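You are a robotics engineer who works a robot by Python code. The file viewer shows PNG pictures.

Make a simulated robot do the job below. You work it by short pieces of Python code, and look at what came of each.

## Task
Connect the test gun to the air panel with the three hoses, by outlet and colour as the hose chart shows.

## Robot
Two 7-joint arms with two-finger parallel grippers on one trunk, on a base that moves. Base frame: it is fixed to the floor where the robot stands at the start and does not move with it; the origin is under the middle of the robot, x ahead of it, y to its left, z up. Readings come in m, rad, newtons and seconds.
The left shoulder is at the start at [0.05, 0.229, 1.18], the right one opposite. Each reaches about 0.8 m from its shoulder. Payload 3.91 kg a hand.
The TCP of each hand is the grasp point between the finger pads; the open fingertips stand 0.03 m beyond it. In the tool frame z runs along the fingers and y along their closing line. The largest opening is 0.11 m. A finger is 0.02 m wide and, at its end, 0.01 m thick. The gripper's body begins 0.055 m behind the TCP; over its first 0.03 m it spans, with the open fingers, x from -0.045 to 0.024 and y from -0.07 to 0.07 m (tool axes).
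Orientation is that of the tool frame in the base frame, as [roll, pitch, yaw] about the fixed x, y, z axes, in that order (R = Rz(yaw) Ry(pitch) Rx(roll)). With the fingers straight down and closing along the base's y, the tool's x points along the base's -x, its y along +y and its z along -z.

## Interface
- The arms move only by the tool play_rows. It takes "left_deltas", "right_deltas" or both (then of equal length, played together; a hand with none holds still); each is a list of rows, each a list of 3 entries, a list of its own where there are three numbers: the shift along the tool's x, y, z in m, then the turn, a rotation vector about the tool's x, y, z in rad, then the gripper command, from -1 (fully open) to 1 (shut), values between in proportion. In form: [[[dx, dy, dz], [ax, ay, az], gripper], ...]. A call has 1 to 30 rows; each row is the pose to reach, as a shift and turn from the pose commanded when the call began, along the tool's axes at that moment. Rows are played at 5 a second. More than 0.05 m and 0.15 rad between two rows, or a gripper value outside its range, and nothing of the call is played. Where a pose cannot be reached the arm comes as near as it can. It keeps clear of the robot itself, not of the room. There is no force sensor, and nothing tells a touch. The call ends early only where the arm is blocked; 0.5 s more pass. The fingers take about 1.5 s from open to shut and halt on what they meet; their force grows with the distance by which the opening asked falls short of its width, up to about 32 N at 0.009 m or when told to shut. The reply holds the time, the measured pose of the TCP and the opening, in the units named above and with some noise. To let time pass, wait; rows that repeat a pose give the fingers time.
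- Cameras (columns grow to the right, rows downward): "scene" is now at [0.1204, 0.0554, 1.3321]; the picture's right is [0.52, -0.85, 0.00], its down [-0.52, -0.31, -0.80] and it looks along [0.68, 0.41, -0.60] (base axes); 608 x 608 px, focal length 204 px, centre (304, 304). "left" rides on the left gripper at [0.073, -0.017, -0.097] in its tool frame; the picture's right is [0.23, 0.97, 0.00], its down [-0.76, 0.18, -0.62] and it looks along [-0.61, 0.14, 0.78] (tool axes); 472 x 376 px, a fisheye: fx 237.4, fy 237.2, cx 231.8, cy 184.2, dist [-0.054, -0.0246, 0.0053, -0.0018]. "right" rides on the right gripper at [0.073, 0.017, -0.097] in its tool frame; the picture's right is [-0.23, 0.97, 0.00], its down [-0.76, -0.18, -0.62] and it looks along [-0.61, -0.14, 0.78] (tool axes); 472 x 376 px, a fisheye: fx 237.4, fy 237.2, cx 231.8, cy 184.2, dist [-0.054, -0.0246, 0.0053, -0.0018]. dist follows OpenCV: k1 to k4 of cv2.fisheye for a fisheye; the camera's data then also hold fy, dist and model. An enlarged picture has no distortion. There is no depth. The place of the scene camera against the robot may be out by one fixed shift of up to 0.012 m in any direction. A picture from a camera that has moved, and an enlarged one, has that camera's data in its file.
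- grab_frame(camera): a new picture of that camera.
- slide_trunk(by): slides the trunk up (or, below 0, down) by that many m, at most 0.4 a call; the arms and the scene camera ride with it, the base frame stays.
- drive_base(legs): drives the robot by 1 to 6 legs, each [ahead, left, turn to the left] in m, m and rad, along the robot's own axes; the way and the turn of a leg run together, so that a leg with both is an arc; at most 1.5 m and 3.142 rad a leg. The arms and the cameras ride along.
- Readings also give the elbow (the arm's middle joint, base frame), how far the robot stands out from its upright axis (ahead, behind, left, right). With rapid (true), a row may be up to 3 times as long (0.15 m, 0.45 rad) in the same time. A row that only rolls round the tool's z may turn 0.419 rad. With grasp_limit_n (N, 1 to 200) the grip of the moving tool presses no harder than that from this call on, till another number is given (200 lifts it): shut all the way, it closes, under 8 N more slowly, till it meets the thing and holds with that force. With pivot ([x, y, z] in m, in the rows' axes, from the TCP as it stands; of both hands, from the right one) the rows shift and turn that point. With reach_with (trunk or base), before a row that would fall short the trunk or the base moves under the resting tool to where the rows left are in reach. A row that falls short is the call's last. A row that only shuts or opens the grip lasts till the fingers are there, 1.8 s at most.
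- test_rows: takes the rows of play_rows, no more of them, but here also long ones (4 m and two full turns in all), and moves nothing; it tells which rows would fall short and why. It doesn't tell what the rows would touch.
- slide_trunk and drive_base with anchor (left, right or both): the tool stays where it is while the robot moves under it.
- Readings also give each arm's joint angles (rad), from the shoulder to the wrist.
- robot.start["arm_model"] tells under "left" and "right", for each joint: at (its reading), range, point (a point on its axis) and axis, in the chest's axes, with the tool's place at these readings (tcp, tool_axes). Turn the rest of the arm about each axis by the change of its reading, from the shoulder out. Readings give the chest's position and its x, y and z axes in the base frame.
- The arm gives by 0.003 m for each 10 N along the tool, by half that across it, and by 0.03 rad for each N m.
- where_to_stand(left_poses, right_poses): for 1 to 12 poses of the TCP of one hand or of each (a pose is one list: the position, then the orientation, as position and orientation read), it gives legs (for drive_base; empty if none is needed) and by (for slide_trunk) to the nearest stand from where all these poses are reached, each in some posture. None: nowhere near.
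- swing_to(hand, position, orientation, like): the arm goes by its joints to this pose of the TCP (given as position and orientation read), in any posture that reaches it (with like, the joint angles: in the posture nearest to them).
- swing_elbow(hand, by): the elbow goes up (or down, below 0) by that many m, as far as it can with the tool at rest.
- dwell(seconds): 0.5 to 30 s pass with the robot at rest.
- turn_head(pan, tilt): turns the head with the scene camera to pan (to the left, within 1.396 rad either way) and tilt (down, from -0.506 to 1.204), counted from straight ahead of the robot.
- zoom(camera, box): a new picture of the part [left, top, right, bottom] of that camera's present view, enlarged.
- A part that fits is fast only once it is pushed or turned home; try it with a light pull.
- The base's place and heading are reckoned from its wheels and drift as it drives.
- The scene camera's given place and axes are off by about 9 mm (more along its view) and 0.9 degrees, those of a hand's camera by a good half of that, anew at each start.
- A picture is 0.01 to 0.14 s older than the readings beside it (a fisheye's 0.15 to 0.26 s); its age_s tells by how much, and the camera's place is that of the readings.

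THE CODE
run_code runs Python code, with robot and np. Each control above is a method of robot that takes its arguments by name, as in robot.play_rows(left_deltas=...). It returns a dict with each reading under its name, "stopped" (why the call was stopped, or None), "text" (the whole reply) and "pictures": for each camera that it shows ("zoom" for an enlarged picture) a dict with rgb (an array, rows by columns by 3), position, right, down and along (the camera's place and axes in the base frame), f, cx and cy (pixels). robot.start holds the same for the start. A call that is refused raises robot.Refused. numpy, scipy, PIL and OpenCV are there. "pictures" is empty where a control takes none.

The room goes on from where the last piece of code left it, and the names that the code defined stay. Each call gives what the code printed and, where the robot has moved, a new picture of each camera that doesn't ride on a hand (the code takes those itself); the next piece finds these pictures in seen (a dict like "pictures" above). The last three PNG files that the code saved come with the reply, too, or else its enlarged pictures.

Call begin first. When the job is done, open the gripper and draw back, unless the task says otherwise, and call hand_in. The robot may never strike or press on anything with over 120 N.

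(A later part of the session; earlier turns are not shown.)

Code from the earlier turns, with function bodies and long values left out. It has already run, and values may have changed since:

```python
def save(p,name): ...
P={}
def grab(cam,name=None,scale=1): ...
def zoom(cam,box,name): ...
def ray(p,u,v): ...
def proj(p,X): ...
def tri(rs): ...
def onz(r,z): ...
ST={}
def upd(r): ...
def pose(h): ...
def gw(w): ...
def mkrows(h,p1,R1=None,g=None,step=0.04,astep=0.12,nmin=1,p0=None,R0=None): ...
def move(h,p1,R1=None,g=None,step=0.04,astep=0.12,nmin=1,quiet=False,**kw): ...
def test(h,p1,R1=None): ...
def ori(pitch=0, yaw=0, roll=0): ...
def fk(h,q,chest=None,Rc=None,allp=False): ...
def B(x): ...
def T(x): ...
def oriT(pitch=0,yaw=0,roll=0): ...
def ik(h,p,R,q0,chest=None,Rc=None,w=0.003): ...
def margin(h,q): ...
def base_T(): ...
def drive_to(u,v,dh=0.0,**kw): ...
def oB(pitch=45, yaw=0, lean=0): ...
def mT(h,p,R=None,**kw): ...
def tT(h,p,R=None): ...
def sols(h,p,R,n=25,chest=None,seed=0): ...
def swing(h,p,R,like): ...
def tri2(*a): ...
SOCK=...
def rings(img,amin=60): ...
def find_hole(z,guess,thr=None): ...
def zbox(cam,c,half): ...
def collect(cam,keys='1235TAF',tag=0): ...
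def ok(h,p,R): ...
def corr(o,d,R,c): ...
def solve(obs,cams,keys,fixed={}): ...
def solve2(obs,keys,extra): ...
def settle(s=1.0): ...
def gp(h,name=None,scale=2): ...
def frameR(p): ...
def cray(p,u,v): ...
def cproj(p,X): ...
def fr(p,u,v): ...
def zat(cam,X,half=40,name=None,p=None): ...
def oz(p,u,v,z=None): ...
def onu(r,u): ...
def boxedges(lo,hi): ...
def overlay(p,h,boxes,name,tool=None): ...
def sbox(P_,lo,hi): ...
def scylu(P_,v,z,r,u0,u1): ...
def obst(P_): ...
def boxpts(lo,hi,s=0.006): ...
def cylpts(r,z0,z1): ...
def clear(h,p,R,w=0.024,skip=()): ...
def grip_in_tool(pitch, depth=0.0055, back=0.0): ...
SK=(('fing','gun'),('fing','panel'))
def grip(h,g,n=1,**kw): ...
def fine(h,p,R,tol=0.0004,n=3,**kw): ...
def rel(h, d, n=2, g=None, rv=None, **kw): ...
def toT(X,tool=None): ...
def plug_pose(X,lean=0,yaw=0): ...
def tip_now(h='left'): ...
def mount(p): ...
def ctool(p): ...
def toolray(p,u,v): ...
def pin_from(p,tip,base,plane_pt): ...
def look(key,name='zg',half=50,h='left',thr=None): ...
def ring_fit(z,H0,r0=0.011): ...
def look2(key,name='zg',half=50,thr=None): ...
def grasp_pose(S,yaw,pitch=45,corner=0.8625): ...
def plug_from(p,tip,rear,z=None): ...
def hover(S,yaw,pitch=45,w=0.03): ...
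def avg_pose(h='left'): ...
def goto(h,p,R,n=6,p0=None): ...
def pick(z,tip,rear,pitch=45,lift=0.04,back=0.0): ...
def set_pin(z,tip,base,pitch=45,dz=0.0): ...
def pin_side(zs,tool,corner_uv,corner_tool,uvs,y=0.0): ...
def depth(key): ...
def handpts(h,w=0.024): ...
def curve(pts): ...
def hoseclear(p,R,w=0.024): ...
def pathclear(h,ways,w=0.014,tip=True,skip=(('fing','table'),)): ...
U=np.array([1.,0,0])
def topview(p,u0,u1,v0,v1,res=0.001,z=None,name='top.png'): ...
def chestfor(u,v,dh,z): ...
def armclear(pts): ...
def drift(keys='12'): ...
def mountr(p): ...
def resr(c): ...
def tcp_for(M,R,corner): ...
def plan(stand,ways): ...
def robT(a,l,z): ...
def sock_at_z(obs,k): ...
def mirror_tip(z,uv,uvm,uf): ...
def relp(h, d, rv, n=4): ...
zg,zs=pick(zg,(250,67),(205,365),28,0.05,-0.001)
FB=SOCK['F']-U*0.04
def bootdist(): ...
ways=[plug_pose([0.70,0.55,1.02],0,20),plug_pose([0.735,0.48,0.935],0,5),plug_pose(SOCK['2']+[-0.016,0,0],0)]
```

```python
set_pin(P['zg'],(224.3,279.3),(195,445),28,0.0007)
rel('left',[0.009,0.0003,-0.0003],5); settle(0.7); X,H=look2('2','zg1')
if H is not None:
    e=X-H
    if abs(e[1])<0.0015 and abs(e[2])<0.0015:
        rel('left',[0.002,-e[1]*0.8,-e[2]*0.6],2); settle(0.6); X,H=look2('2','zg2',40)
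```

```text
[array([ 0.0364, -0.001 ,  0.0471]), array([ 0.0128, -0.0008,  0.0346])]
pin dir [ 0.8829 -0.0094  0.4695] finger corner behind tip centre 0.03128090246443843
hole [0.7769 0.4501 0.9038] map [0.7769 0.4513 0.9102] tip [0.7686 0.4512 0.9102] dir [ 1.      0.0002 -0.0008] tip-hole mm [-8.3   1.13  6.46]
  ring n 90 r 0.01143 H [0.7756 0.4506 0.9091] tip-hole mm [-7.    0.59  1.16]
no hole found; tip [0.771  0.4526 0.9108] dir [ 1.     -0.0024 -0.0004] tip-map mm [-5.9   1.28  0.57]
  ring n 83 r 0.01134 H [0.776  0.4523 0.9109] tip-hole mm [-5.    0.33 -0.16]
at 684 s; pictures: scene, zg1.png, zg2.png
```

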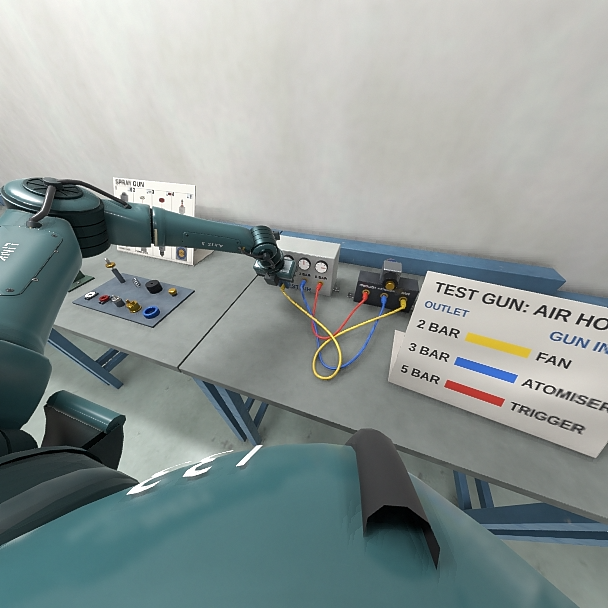

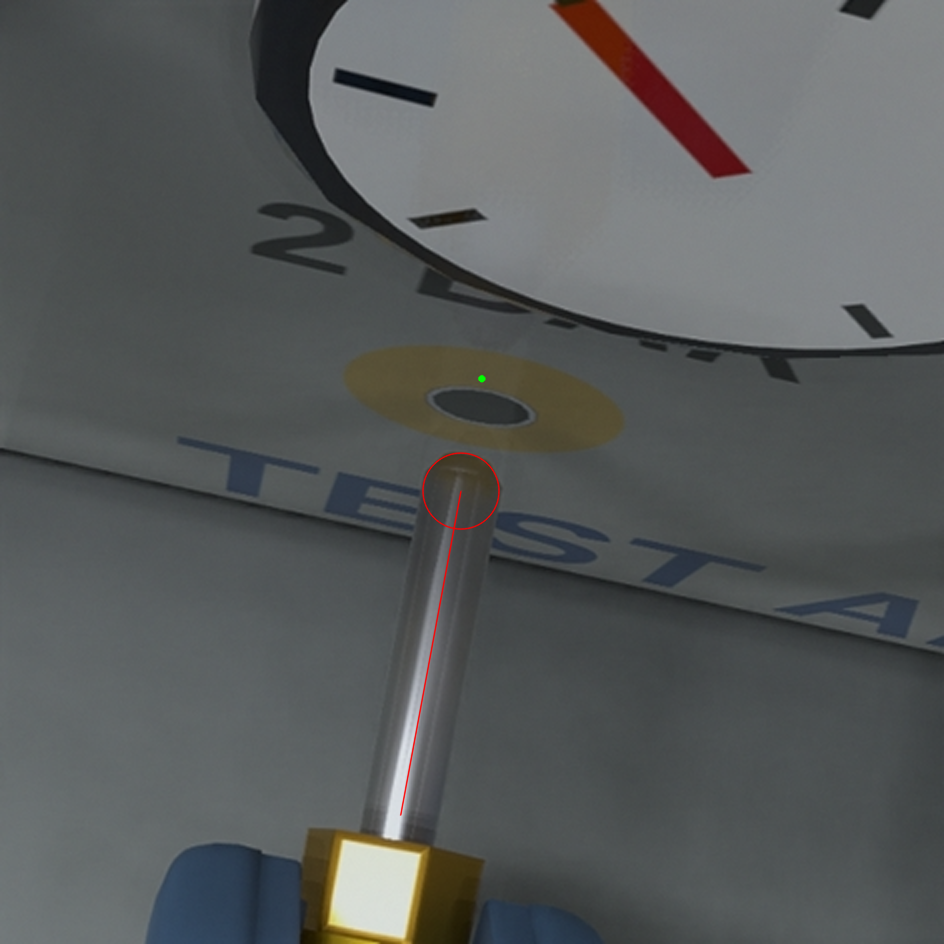

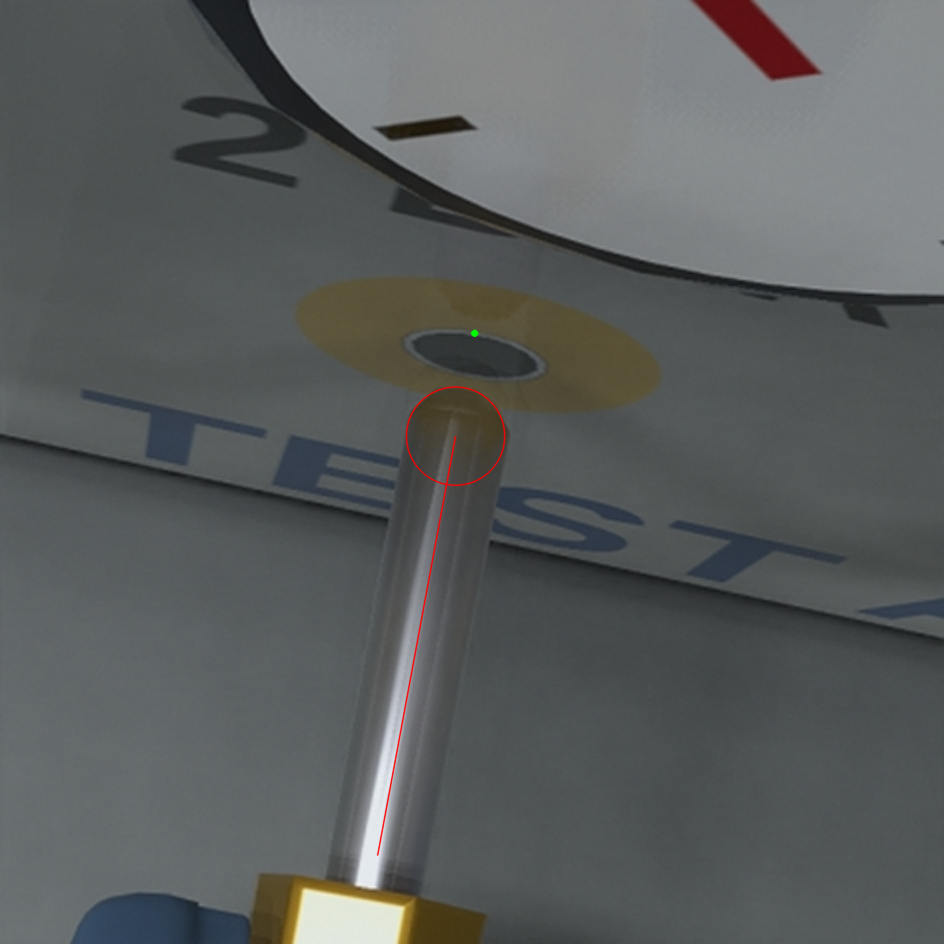

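```python
up=np.array([0,0,1.])
rel('left',[0.009,-0.0002,0],6); settle(0.6); depth('2'); X,H=look2('2','zg1',40)
if depth('2')>0.001:
    rel('left',U*0.010,6); settle(0.5); depth('2')
    rel('left',U*0.010-up*0.0005,6); settle(0.5); depth('2'); look2('2','zg2',40)
    rel('left',U*0.004-up*0.0003,4); settle(0.5); depth('2'); look2('2','zg3',40)
```

```text
depth mm 3.4 lat [0.2 0.7] dir [1.     0.0014 0.0015] w 0.0139
no hole found; tip [0.7796 0.4512 0.911 ] dir [1.     0.001  0.0017] tip-map mm [ 2.77 -0.15  0.81]
no ring
depth mm 3.4 lat [0.2 0.7] dir [1.     0.0014 0.0015] w 0.0139
depth mm 10.4 lat [ 0.7 -0.1] dir [ 1.      0.0034 -0.0034] w 0.0139
depth mm 14.9 lat [ 0.3 -0.6] dir [ 0.9999  0.0033 -0.0157] w 0.0139
no hole found; tip [0.791  0.4507 0.9094] dir [ 0.9999  0.0039 -0.0168] tip-map mm [14.16 -0.65 -0.75]
no ring
depth mm 18.3 lat [ 0.1 -0.8] dir [ 0.9998  0.0028 -0.0192] w 0.0139
no hole found; tip [0.7952 0.4519 0.9096] dir [ 0.9998  0.0039 -0.0187] tip-map mm [18.37  0.57 -0.59]
no ring
at 692 s; pictures: scene, zg1.png, zg2.png, zg3.png
```

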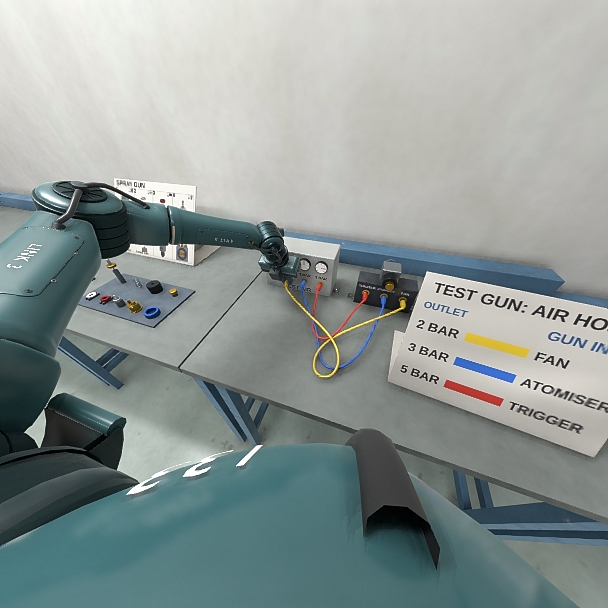

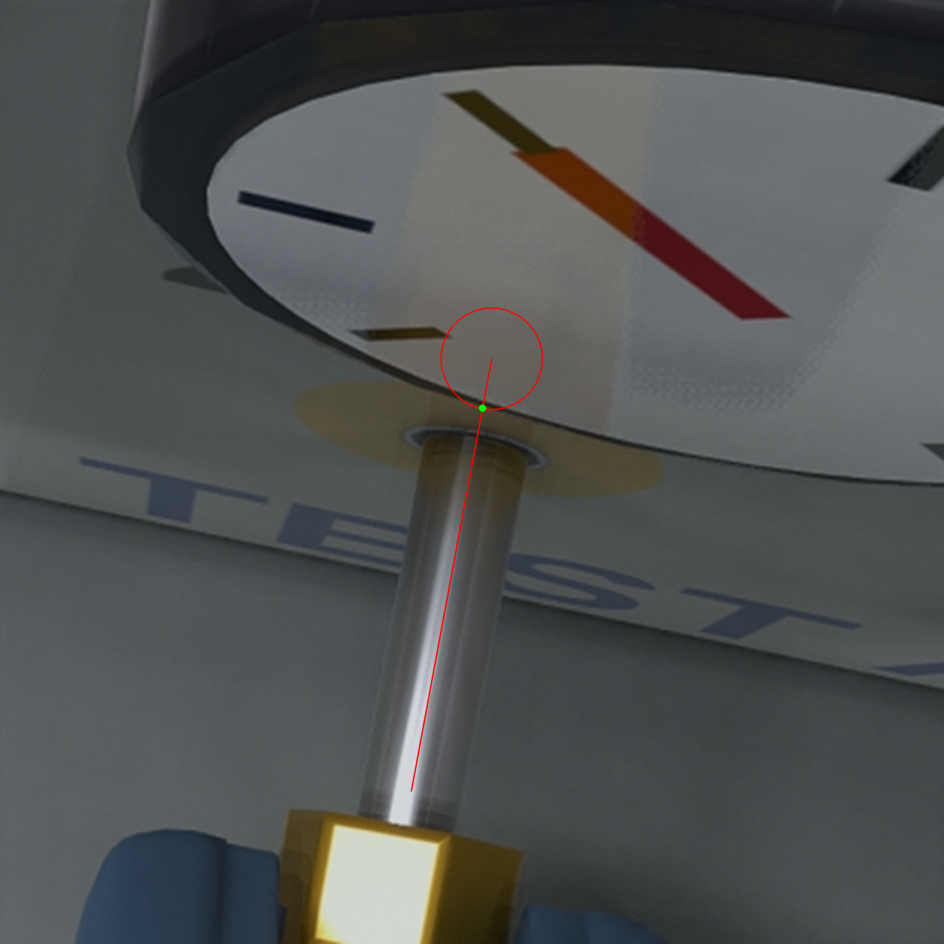

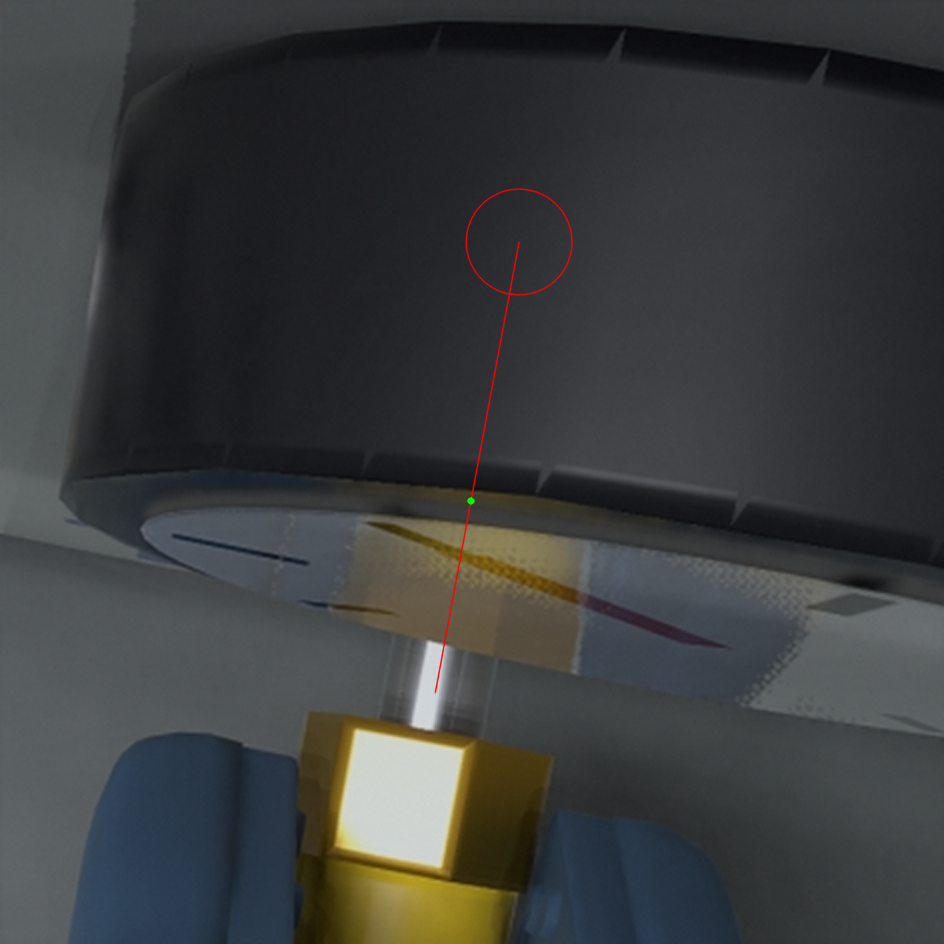

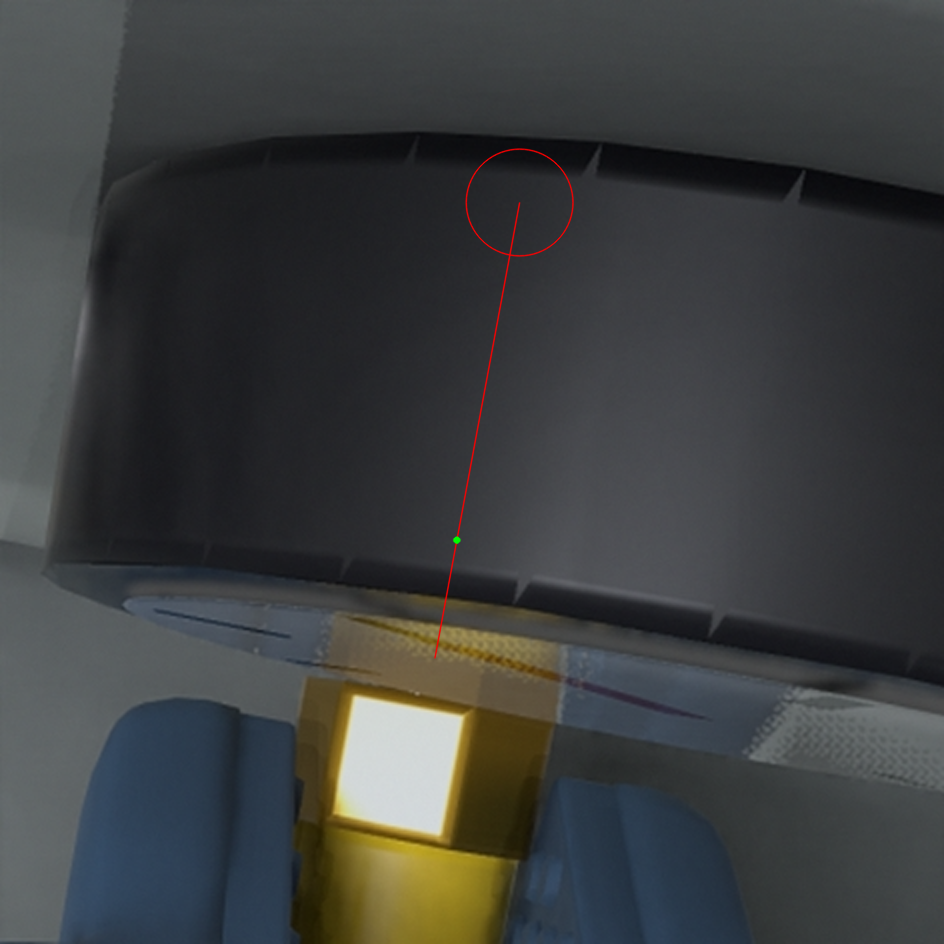

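```python
print(depth('2'))
for i in range(2):
    rel('left',U*0.003,3); settle(0.5); print(i, depth('2'))
```

```text
depth mm 18.3 lat [ 0.1 -0.8] dir [ 0.9998  0.0028 -0.0192] w 0.0139
0.018340034539923278
depth mm 22.1 lat [ 1.  -0.2] dir [ 0.9998  0.0024 -0.0188] w 0.0139
0 0.022081316026627773
depth mm 24.5 lat [ 0.1 -1.1] dir [ 0.9998  0.0036 -0.0189] w 0.0139
1 0.024518040190086965
at 695 s; pictures: scene
```

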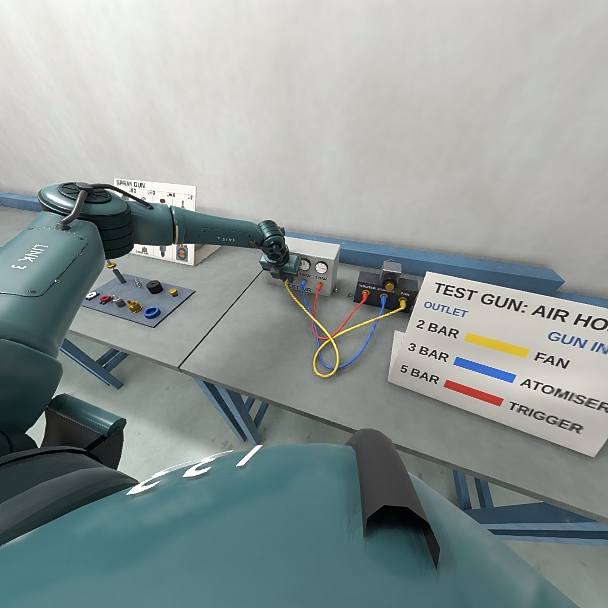

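```python
for i in range(3):
    rel('left',U*0.0025,3); settle(0.5); print(i, depth('2'))
```

```text
depth mm 26.6 lat [ 0.7 -1. ] dir [ 0.9998  0.0029 -0.0214] w 0.0139
0 0.026572952007612227
depth mm 26.3 lat [ 0.6 -1. ] dir [ 0.9997  0.0027 -0.0261] w 0.0139
1 0.026317380848936645
depth mm 28.5 lat [ 0.5 -1.5] dir [ 0.9996  0.0049 -0.0292] w 0.0134
2 0.028457113995387417
at 699 s; pictures: scene
```

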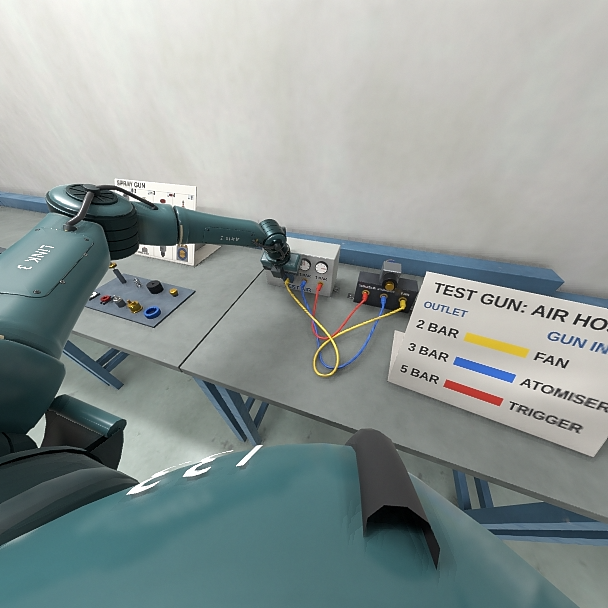

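```python
rel('left',-U*0.006,3); settle(0.5); print(depth('2'))
rel('left',-U*0.004,3); settle(0.5); print(depth('2'))
import inspect
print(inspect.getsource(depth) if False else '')
print(pose('left'))
zat('scene',SOCK['2'],0.06,'s2')
```

```text
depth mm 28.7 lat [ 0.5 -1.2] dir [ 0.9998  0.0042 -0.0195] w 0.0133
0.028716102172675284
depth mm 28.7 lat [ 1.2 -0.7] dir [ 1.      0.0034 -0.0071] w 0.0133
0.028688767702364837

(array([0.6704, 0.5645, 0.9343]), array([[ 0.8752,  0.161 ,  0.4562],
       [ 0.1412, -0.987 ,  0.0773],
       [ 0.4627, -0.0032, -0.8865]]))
at 701 s; pictures: scene, s2.png
```

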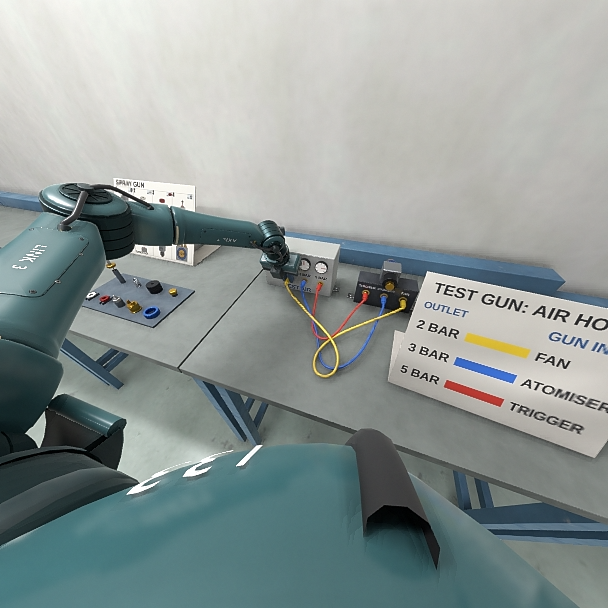

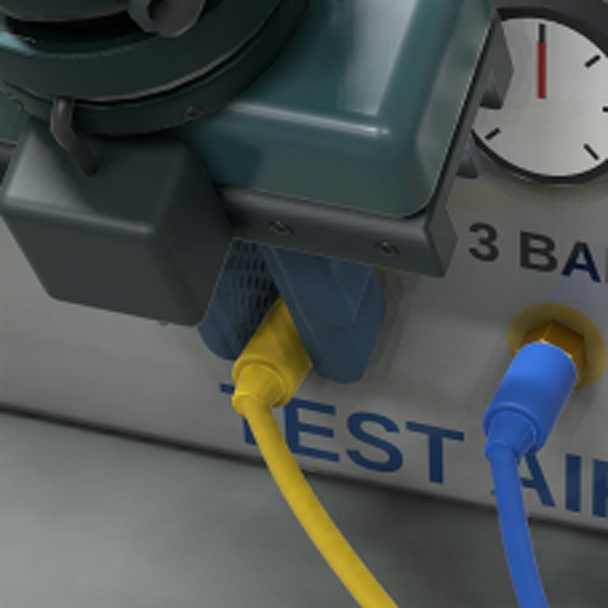

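```python
rel('left',-U*0.002,3); settle(0.5); print(depth('2'))
rel('left',-U*0.002,3); settle(0.5); print(depth('2'))
rel('left',-U*0.001,3); settle(0.5); print(depth('2'))
```

```text
depth mm 28.8 lat [ 0.5 -1.1] dir [ 1.      0.0019 -0.0015] w 0.0133
0.028816850665414395
depth mm 29.5 lat [0.9 0.2] dir [1.     0.0045 0.004 ] w 0.0133
0.02952586067111851
depth mm 29.4 lat [0.3 0.3] dir [1.     0.0031 0.0062] w 0.0133
0.02943800158338772
at 705 s; pictures: scene
```

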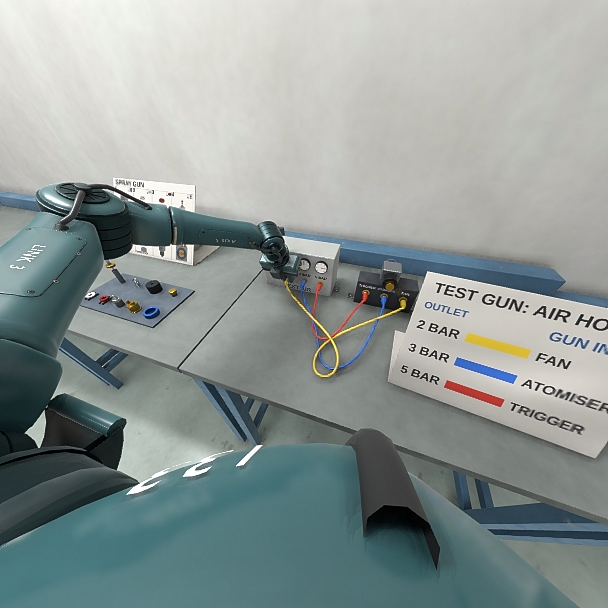

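```python
rel('left',U*0.0025,3); settle(0.5); print(depth('2'))
grip('left',gw(0.026)); settle(0.5)
p,R=pose('left'); print(T(p))
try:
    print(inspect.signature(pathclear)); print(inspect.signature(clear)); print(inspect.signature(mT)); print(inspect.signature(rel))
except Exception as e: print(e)
print(SK)
print(oB(28,0,0), R)
```

```text
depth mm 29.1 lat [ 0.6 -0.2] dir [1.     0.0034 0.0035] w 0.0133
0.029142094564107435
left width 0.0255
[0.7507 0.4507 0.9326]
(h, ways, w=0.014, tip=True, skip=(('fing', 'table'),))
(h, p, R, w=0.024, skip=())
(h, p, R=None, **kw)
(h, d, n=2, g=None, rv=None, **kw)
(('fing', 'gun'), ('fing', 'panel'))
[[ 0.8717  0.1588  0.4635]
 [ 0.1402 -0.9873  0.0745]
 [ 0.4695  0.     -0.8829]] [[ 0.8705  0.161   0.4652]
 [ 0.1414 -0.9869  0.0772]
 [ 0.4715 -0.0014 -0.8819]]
at 708 s; pictures: scene
```

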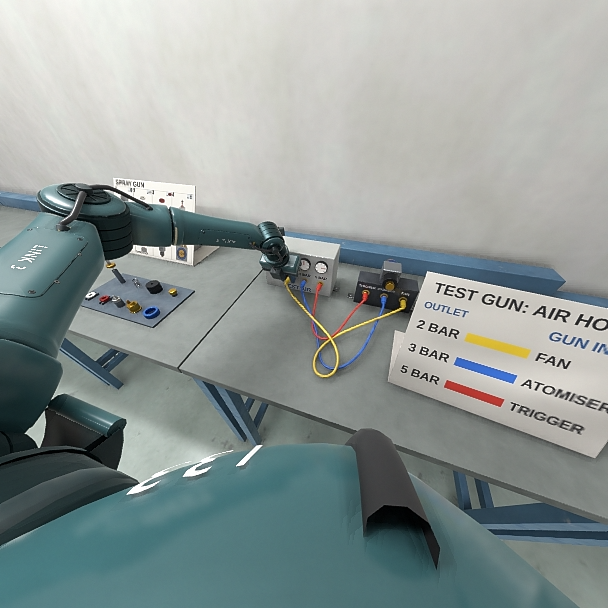

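```python
p,R=pose('left'); pT=T(p)
for d in [(-0.01,0,0.01),(-0.02,0,0.025),(-0.045,0,0.05),(-0.06,0,0.06)]:
    try: print(d, clear('left',pT+np.array(d),oB(28,0,0),0.026,SK))
    except Exception as e: print('err',e)
rel('left',np.array([-0.02,0,0.025]),4); settle(0.3)
rel('left',np.array([-0.03,0,0.025]),3); settle(0.6)
print(T(pose('left')[0]))
zat('scene',SOCK['2'],0.06,'s2')
zat('left',SOCK['2'],0.04,'l2')
```

```text
(-0.01, 0, 0.01) [(0.0264, 'body', 'panel'), (0.0448, 'cam', 'panel'), (0.0504, 'fing', 'table'), (0.0973, 'wrist', 'panel'), (0.1196, 'body', 'table'), (0.1811, 'body', 'gun'), (0.1897, 'wrist', 'table'), (0.1911, 'cam', 'table'), (0.2322, 'body', 'nozzle'), (0.2338, 'fing', 'rail'), (0.243, 'wrist', 'gun'), (0.2466, 'cam', 'gun'), (0.2524, 'cam', 'rail'), (0.2579, 'fing', 'nozzle'), (0.2685, 'wrist', 'nozzle'), (0.2712, 'body', 'rail'), (0.2886, 'cam', 'nozzle'), (0.2939, 'wrist', 'chart'), (0.3026, 'body', 'chart'), (0.3302, 'wrist', 'rail'), (0.3348, 'body', 'chartback'), (0.3367, 'fing', 'chart'), (0.3462, 'wrist', 'chartback'), (0.3623, 'cam', 'chart'), (0.3633, 'fing', 'chartback'), (0.399, 'cam', 'chartback')]
(-0.02, 0, 0.025) [(0.0403, 'body', 'panel'), (0.0628, 'cam', 'panel'), (0.0654, 'fing', 'table'), (0.1151, 'wrist', 'panel'), (0.1346, 'body', 'table'), (0.1884, 'body', 'gun'), (0.2047, 'wrist', 'table'), (0.2061, 'cam', 'table'), (0.2344, 'body', 'nozzle'), (0.2438, 'fing', 'rail'), (0.2541, 'cam', 'gun'), (0.2552, 'wrist', 'gun'), (0.2588, 'fing', 'nozzle'), (0.2691, 'cam', 'rail'), (0.2775, 'wrist', 'nozzle'), (0.2851, 'body', 'rail'), (0.2923, 'cam', 'nozzle'), (0.2948, 'wrist', 'chart'), (0.3004, 'body', 'chart'), (0.3328, 'fing', 'chart'), (0.3348, 'body', 'chartback'), (0.3461, 'wrist', 'rail'), (0.3505, 'wrist', 'chartback'),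 (0.3602, 'cam', 'chart'), (0.3629, 'fing', 'chartback'), (0.3997, 'cam', 'chartback')]
(-0.045, 0, 0.05) [(0.0746, 'body', 'panel'), (0.0904, 'fing', 'table'), (0.0966, 'cam', 'panel'), (0.1504, 'wrist', 'panel'), (0.1596, 'body', 'table'), (0.2064, 'body', 'gun'), (0.2297, 'wrist', 'table'), (0.2311, 'cam', 'table'), (0.2436, 'body', 'nozzle'), (0.2631, 'fing', 'nozzle'), (0.2705, 'fing', 'rail'), (0.2706, 'cam', 'gun'), (0.2806, 'wrist', 'gun'), (0.2965, 'body', 'chart'), (0.2982, 'wrist', 'nozzle'), (0.2992, 'wrist', 'chart'), (0.3022, 'cam', 'nozzle'), (0.304, 'cam', 'rail'), (0.3169, 'body', 'rail'), (0.3268, 'fing', 'chart'), (0.3354, 'body', 'chartback'), (0.3575, 'cam', 'chart'), (0.3589, 'wrist', 'chartback'), (0.3628, 'fing', 'chartback'), (0.3802, 'wrist', 'rail'), (0.4019, 'cam', 'chartback')]
(-0.06, 0, 0.06) [(0.0926, 'body', 'panel'), (0.1004, 'fing', 'table'), (0.1125, 'cam', 'panel'), (0.1679, 'wrist', 'panel'), (0.1696, 'body', 'table'), (0.2169, 'body', 'gun'), (0.2397, 'wrist', 'table'), (0.2411, 'cam', 'table'), (0.2503, 'body', 'nozzle'), (0.2666, 'fing', 'nozzle'), (0.2795, 'cam', 'gun'), (0.2867, 'fing', 'rail'), (0.2937, 'wrist', 'gun'), (0.2955, 'body', 'chart'), (0.3027, 'wrist', 'chart'), (0.308, 'cam', 'nozzle'), (0.3097, 'wrist', 'nozzle'), (0.322, 'cam', 'rail'), (0.3249, 'fing', 'chart'), (0.3345, 'body', 'rail'), (0.3362, 'body', 'chartback'), (0.3562, 'cam', 'chart'), (0.3626, 'wrist', 'chartback'), (0.3628, 'fing', 'chartback'), (0.3982, 'wrist', 'rail'), (0.4033, 'cam', 'chartback')]
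Traceback (most recent call last):
  File "code128", line 5, in <module>
    rel('left',np.array([-0.02,0,0.025]),4); settle(0.3)
                                             ~~~~~~^^^^^
  File "code25", line 2, in settle
    def settle(s=1.0): return upd(robot.dwell(seconds=s))
                                  ~~~~~~~~~~~^^^^^^^^^^^
Refused: 0.3 is not a number from 0.5 to 30
at 709 s; pictures: scene
```

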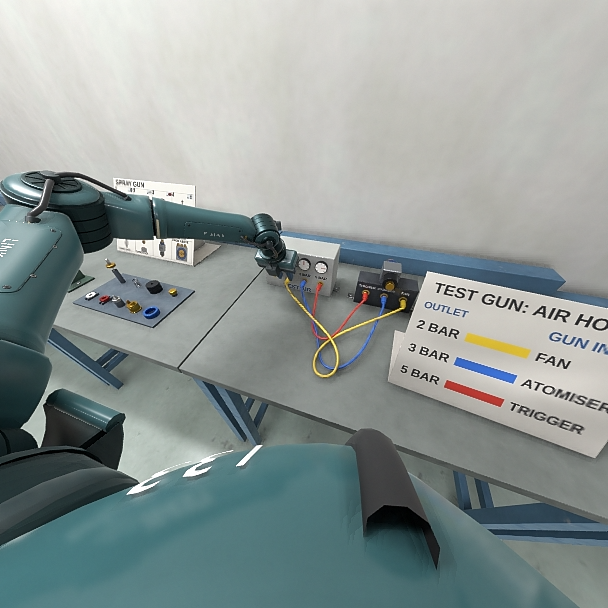

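```python
rel('left',np.array([-0.03,0,0.025]),3); settle(0.6)
print(T(pose('left')[0]))
zat('scene',SOCK['2'],0.06,'s2')
zat('left',SOCK['2'],0.04,'l2')
```

```text
[0.703  0.4517 0.9819]
at 711 s; pictures: scene, s2.png, l2.png
```

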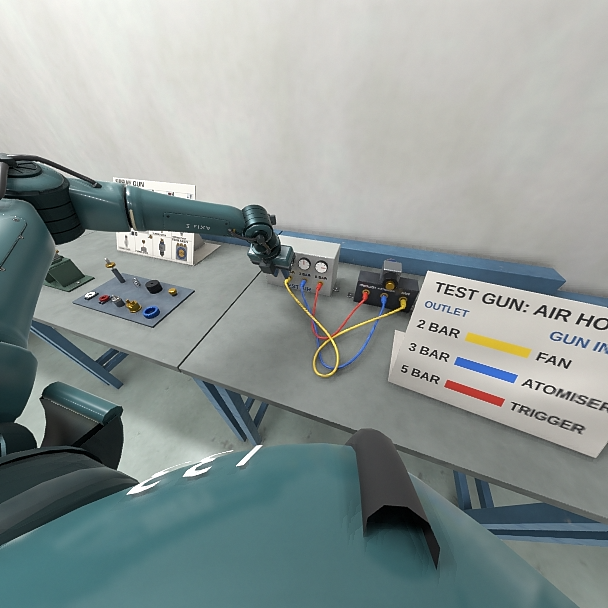

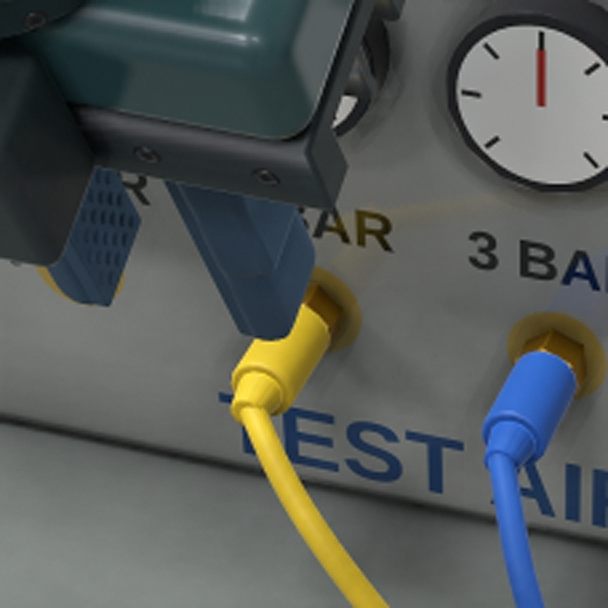

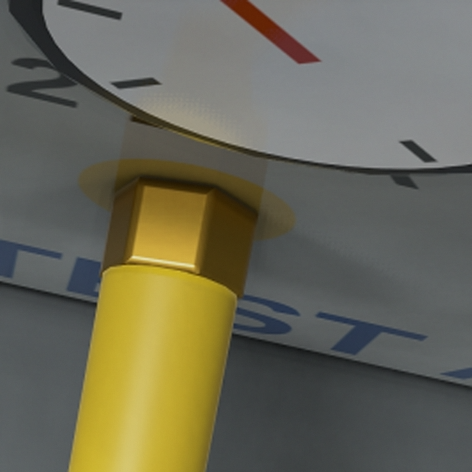

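```python
rel('left',np.array([-0.04,0,0.03]),3); settle(0.5)
zat('left',SOCK['2'],0.04,'l2')
zat('left',SOCK['3'],0.04,'l3')
zat('left',SOCK['5'],0.04,'l5')
print(ok('left',[0.60,0.48,1.15],oB(45,-30)))
```

```text
True
at 712 s; pictures: scene, l2.png, l3.png, l5.png
```

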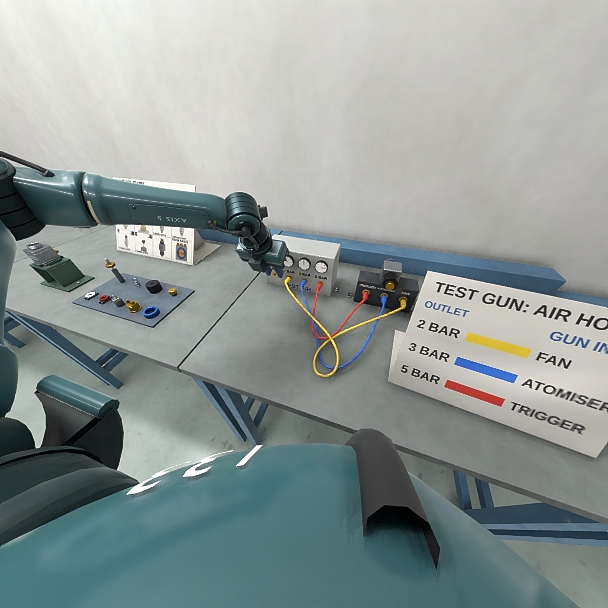

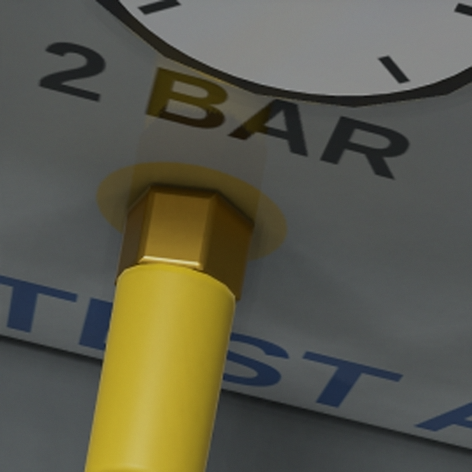

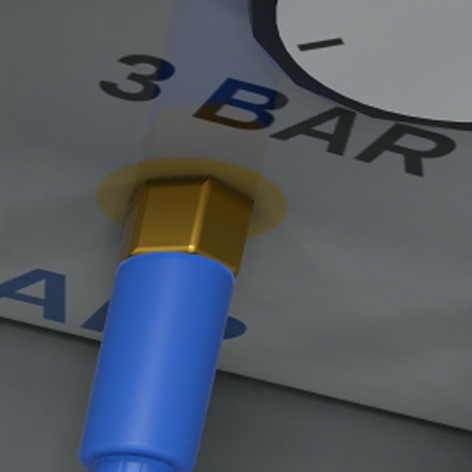

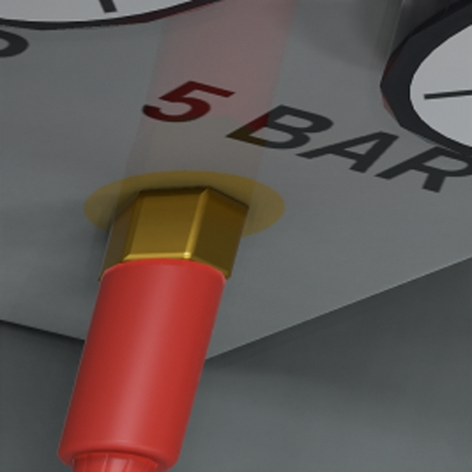

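```python
mT('left',[0.60,0.48,1.15],oB(45,-30)); settle(0.5)
grip('left',-1.0); grip('right',-1.0); settle(0.5)
print(T(pose('left')[0]), T(pose('right')[0]))
zat('scene',SOCK['A'],0.11,'sg')
zat('scene',(np.array(SOCK['2'])+np.array(SOCK['3']))/2,0.13,'sp')
r=robot.zoom(camera='scene',box=[380,250,608,478])
from PIL import Image
Image.fromarray(r['pictures']['zoom']['rgb']).save('chart.png')
```

```text
left T [0.5997 0.4794 1.1492] err [-0.0003 -0.0006 -0.0008] aerr 0.005 w 0.0255 elbowT [0.2517 0.7243 1.2241] q [2.217, 1.306, -1.908, 2.035, -1.447, 0.983, 0.22]
left width 0.1101
right width 0.1097
[0.5997 0.4795 1.1489] [ 0.592  -0.0862  1.2689]
at 718 s; pictures: scene, sg.png, sp.png, chart.png
```

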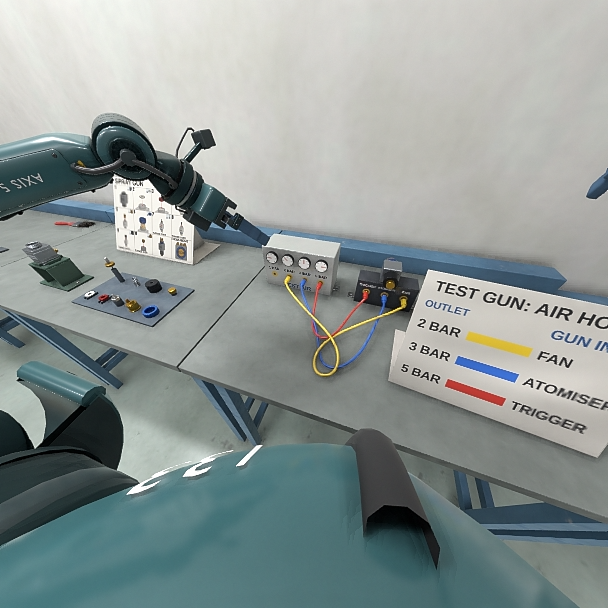

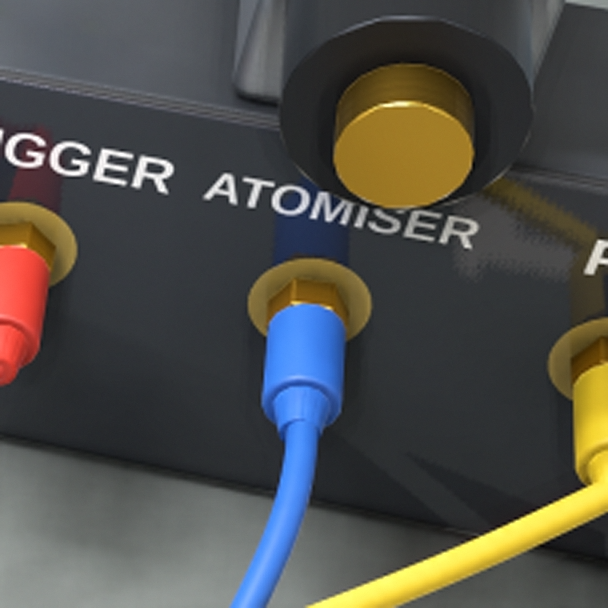

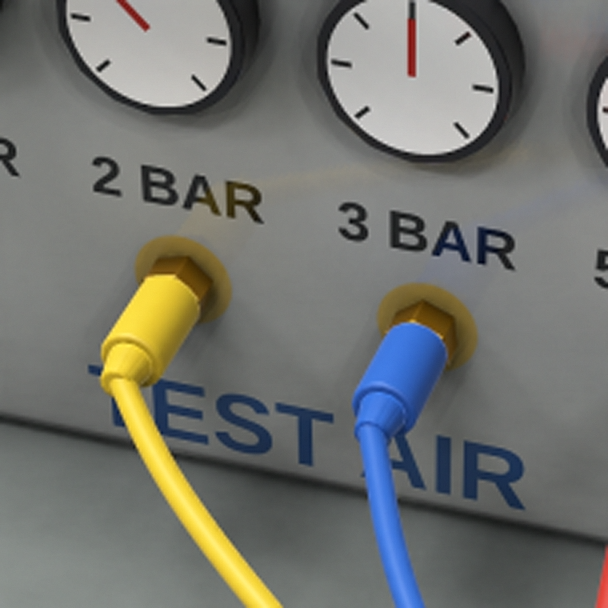

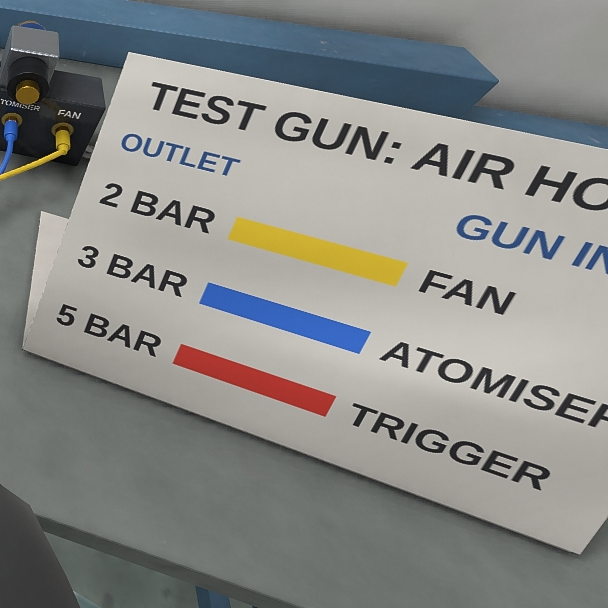

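```python
settle(4.0)
r=robot.zoom(camera='scene',box=[255,220,425,390]); Image.fromarray(r['pictures']['zoom']['rgb']).save('all.png')
r=robot.zoom(camera='scene',box=[352,262,418,328]); Image.fromarray(r['pictures']['zoom']['rgb']).save('gun.png')
zat('left',SOCK['A'],0.16,'lg')
```

```text
at 722 s; pictures: scene, all.png, gun.png, lg.png
```

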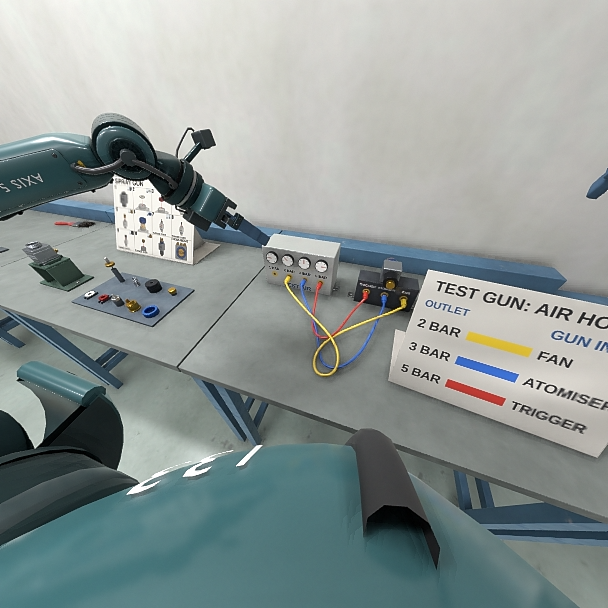

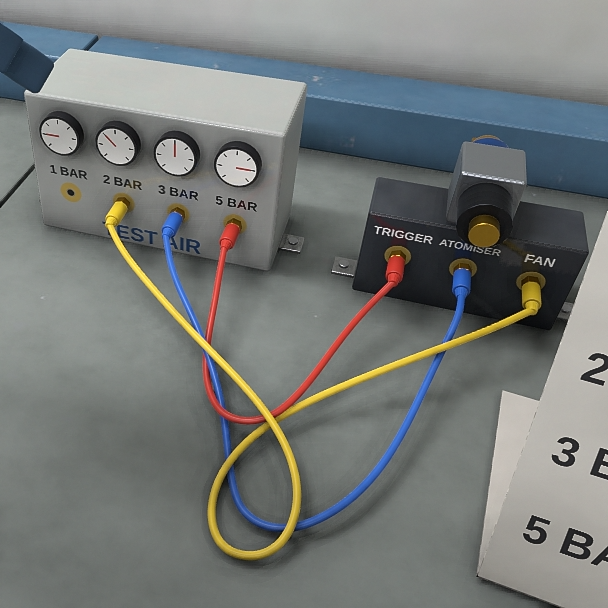

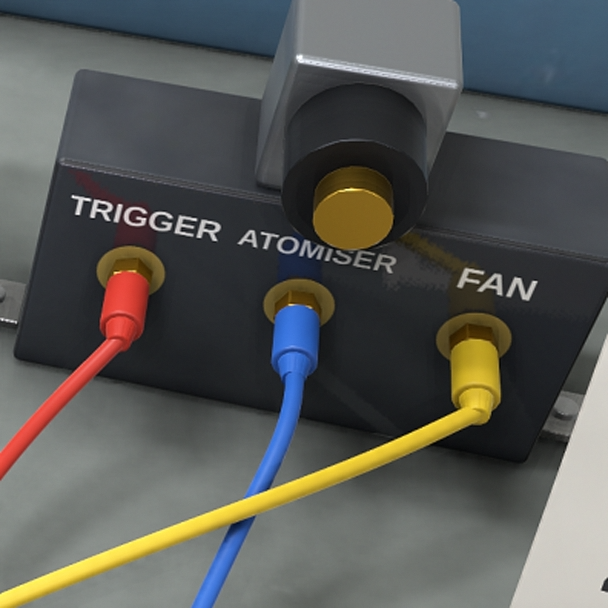

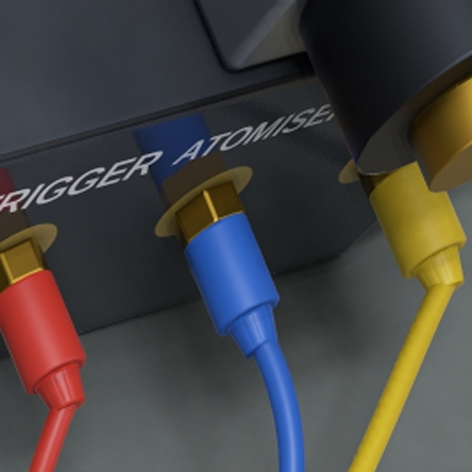

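Request:
hand_in()

```text
Handed in.
```

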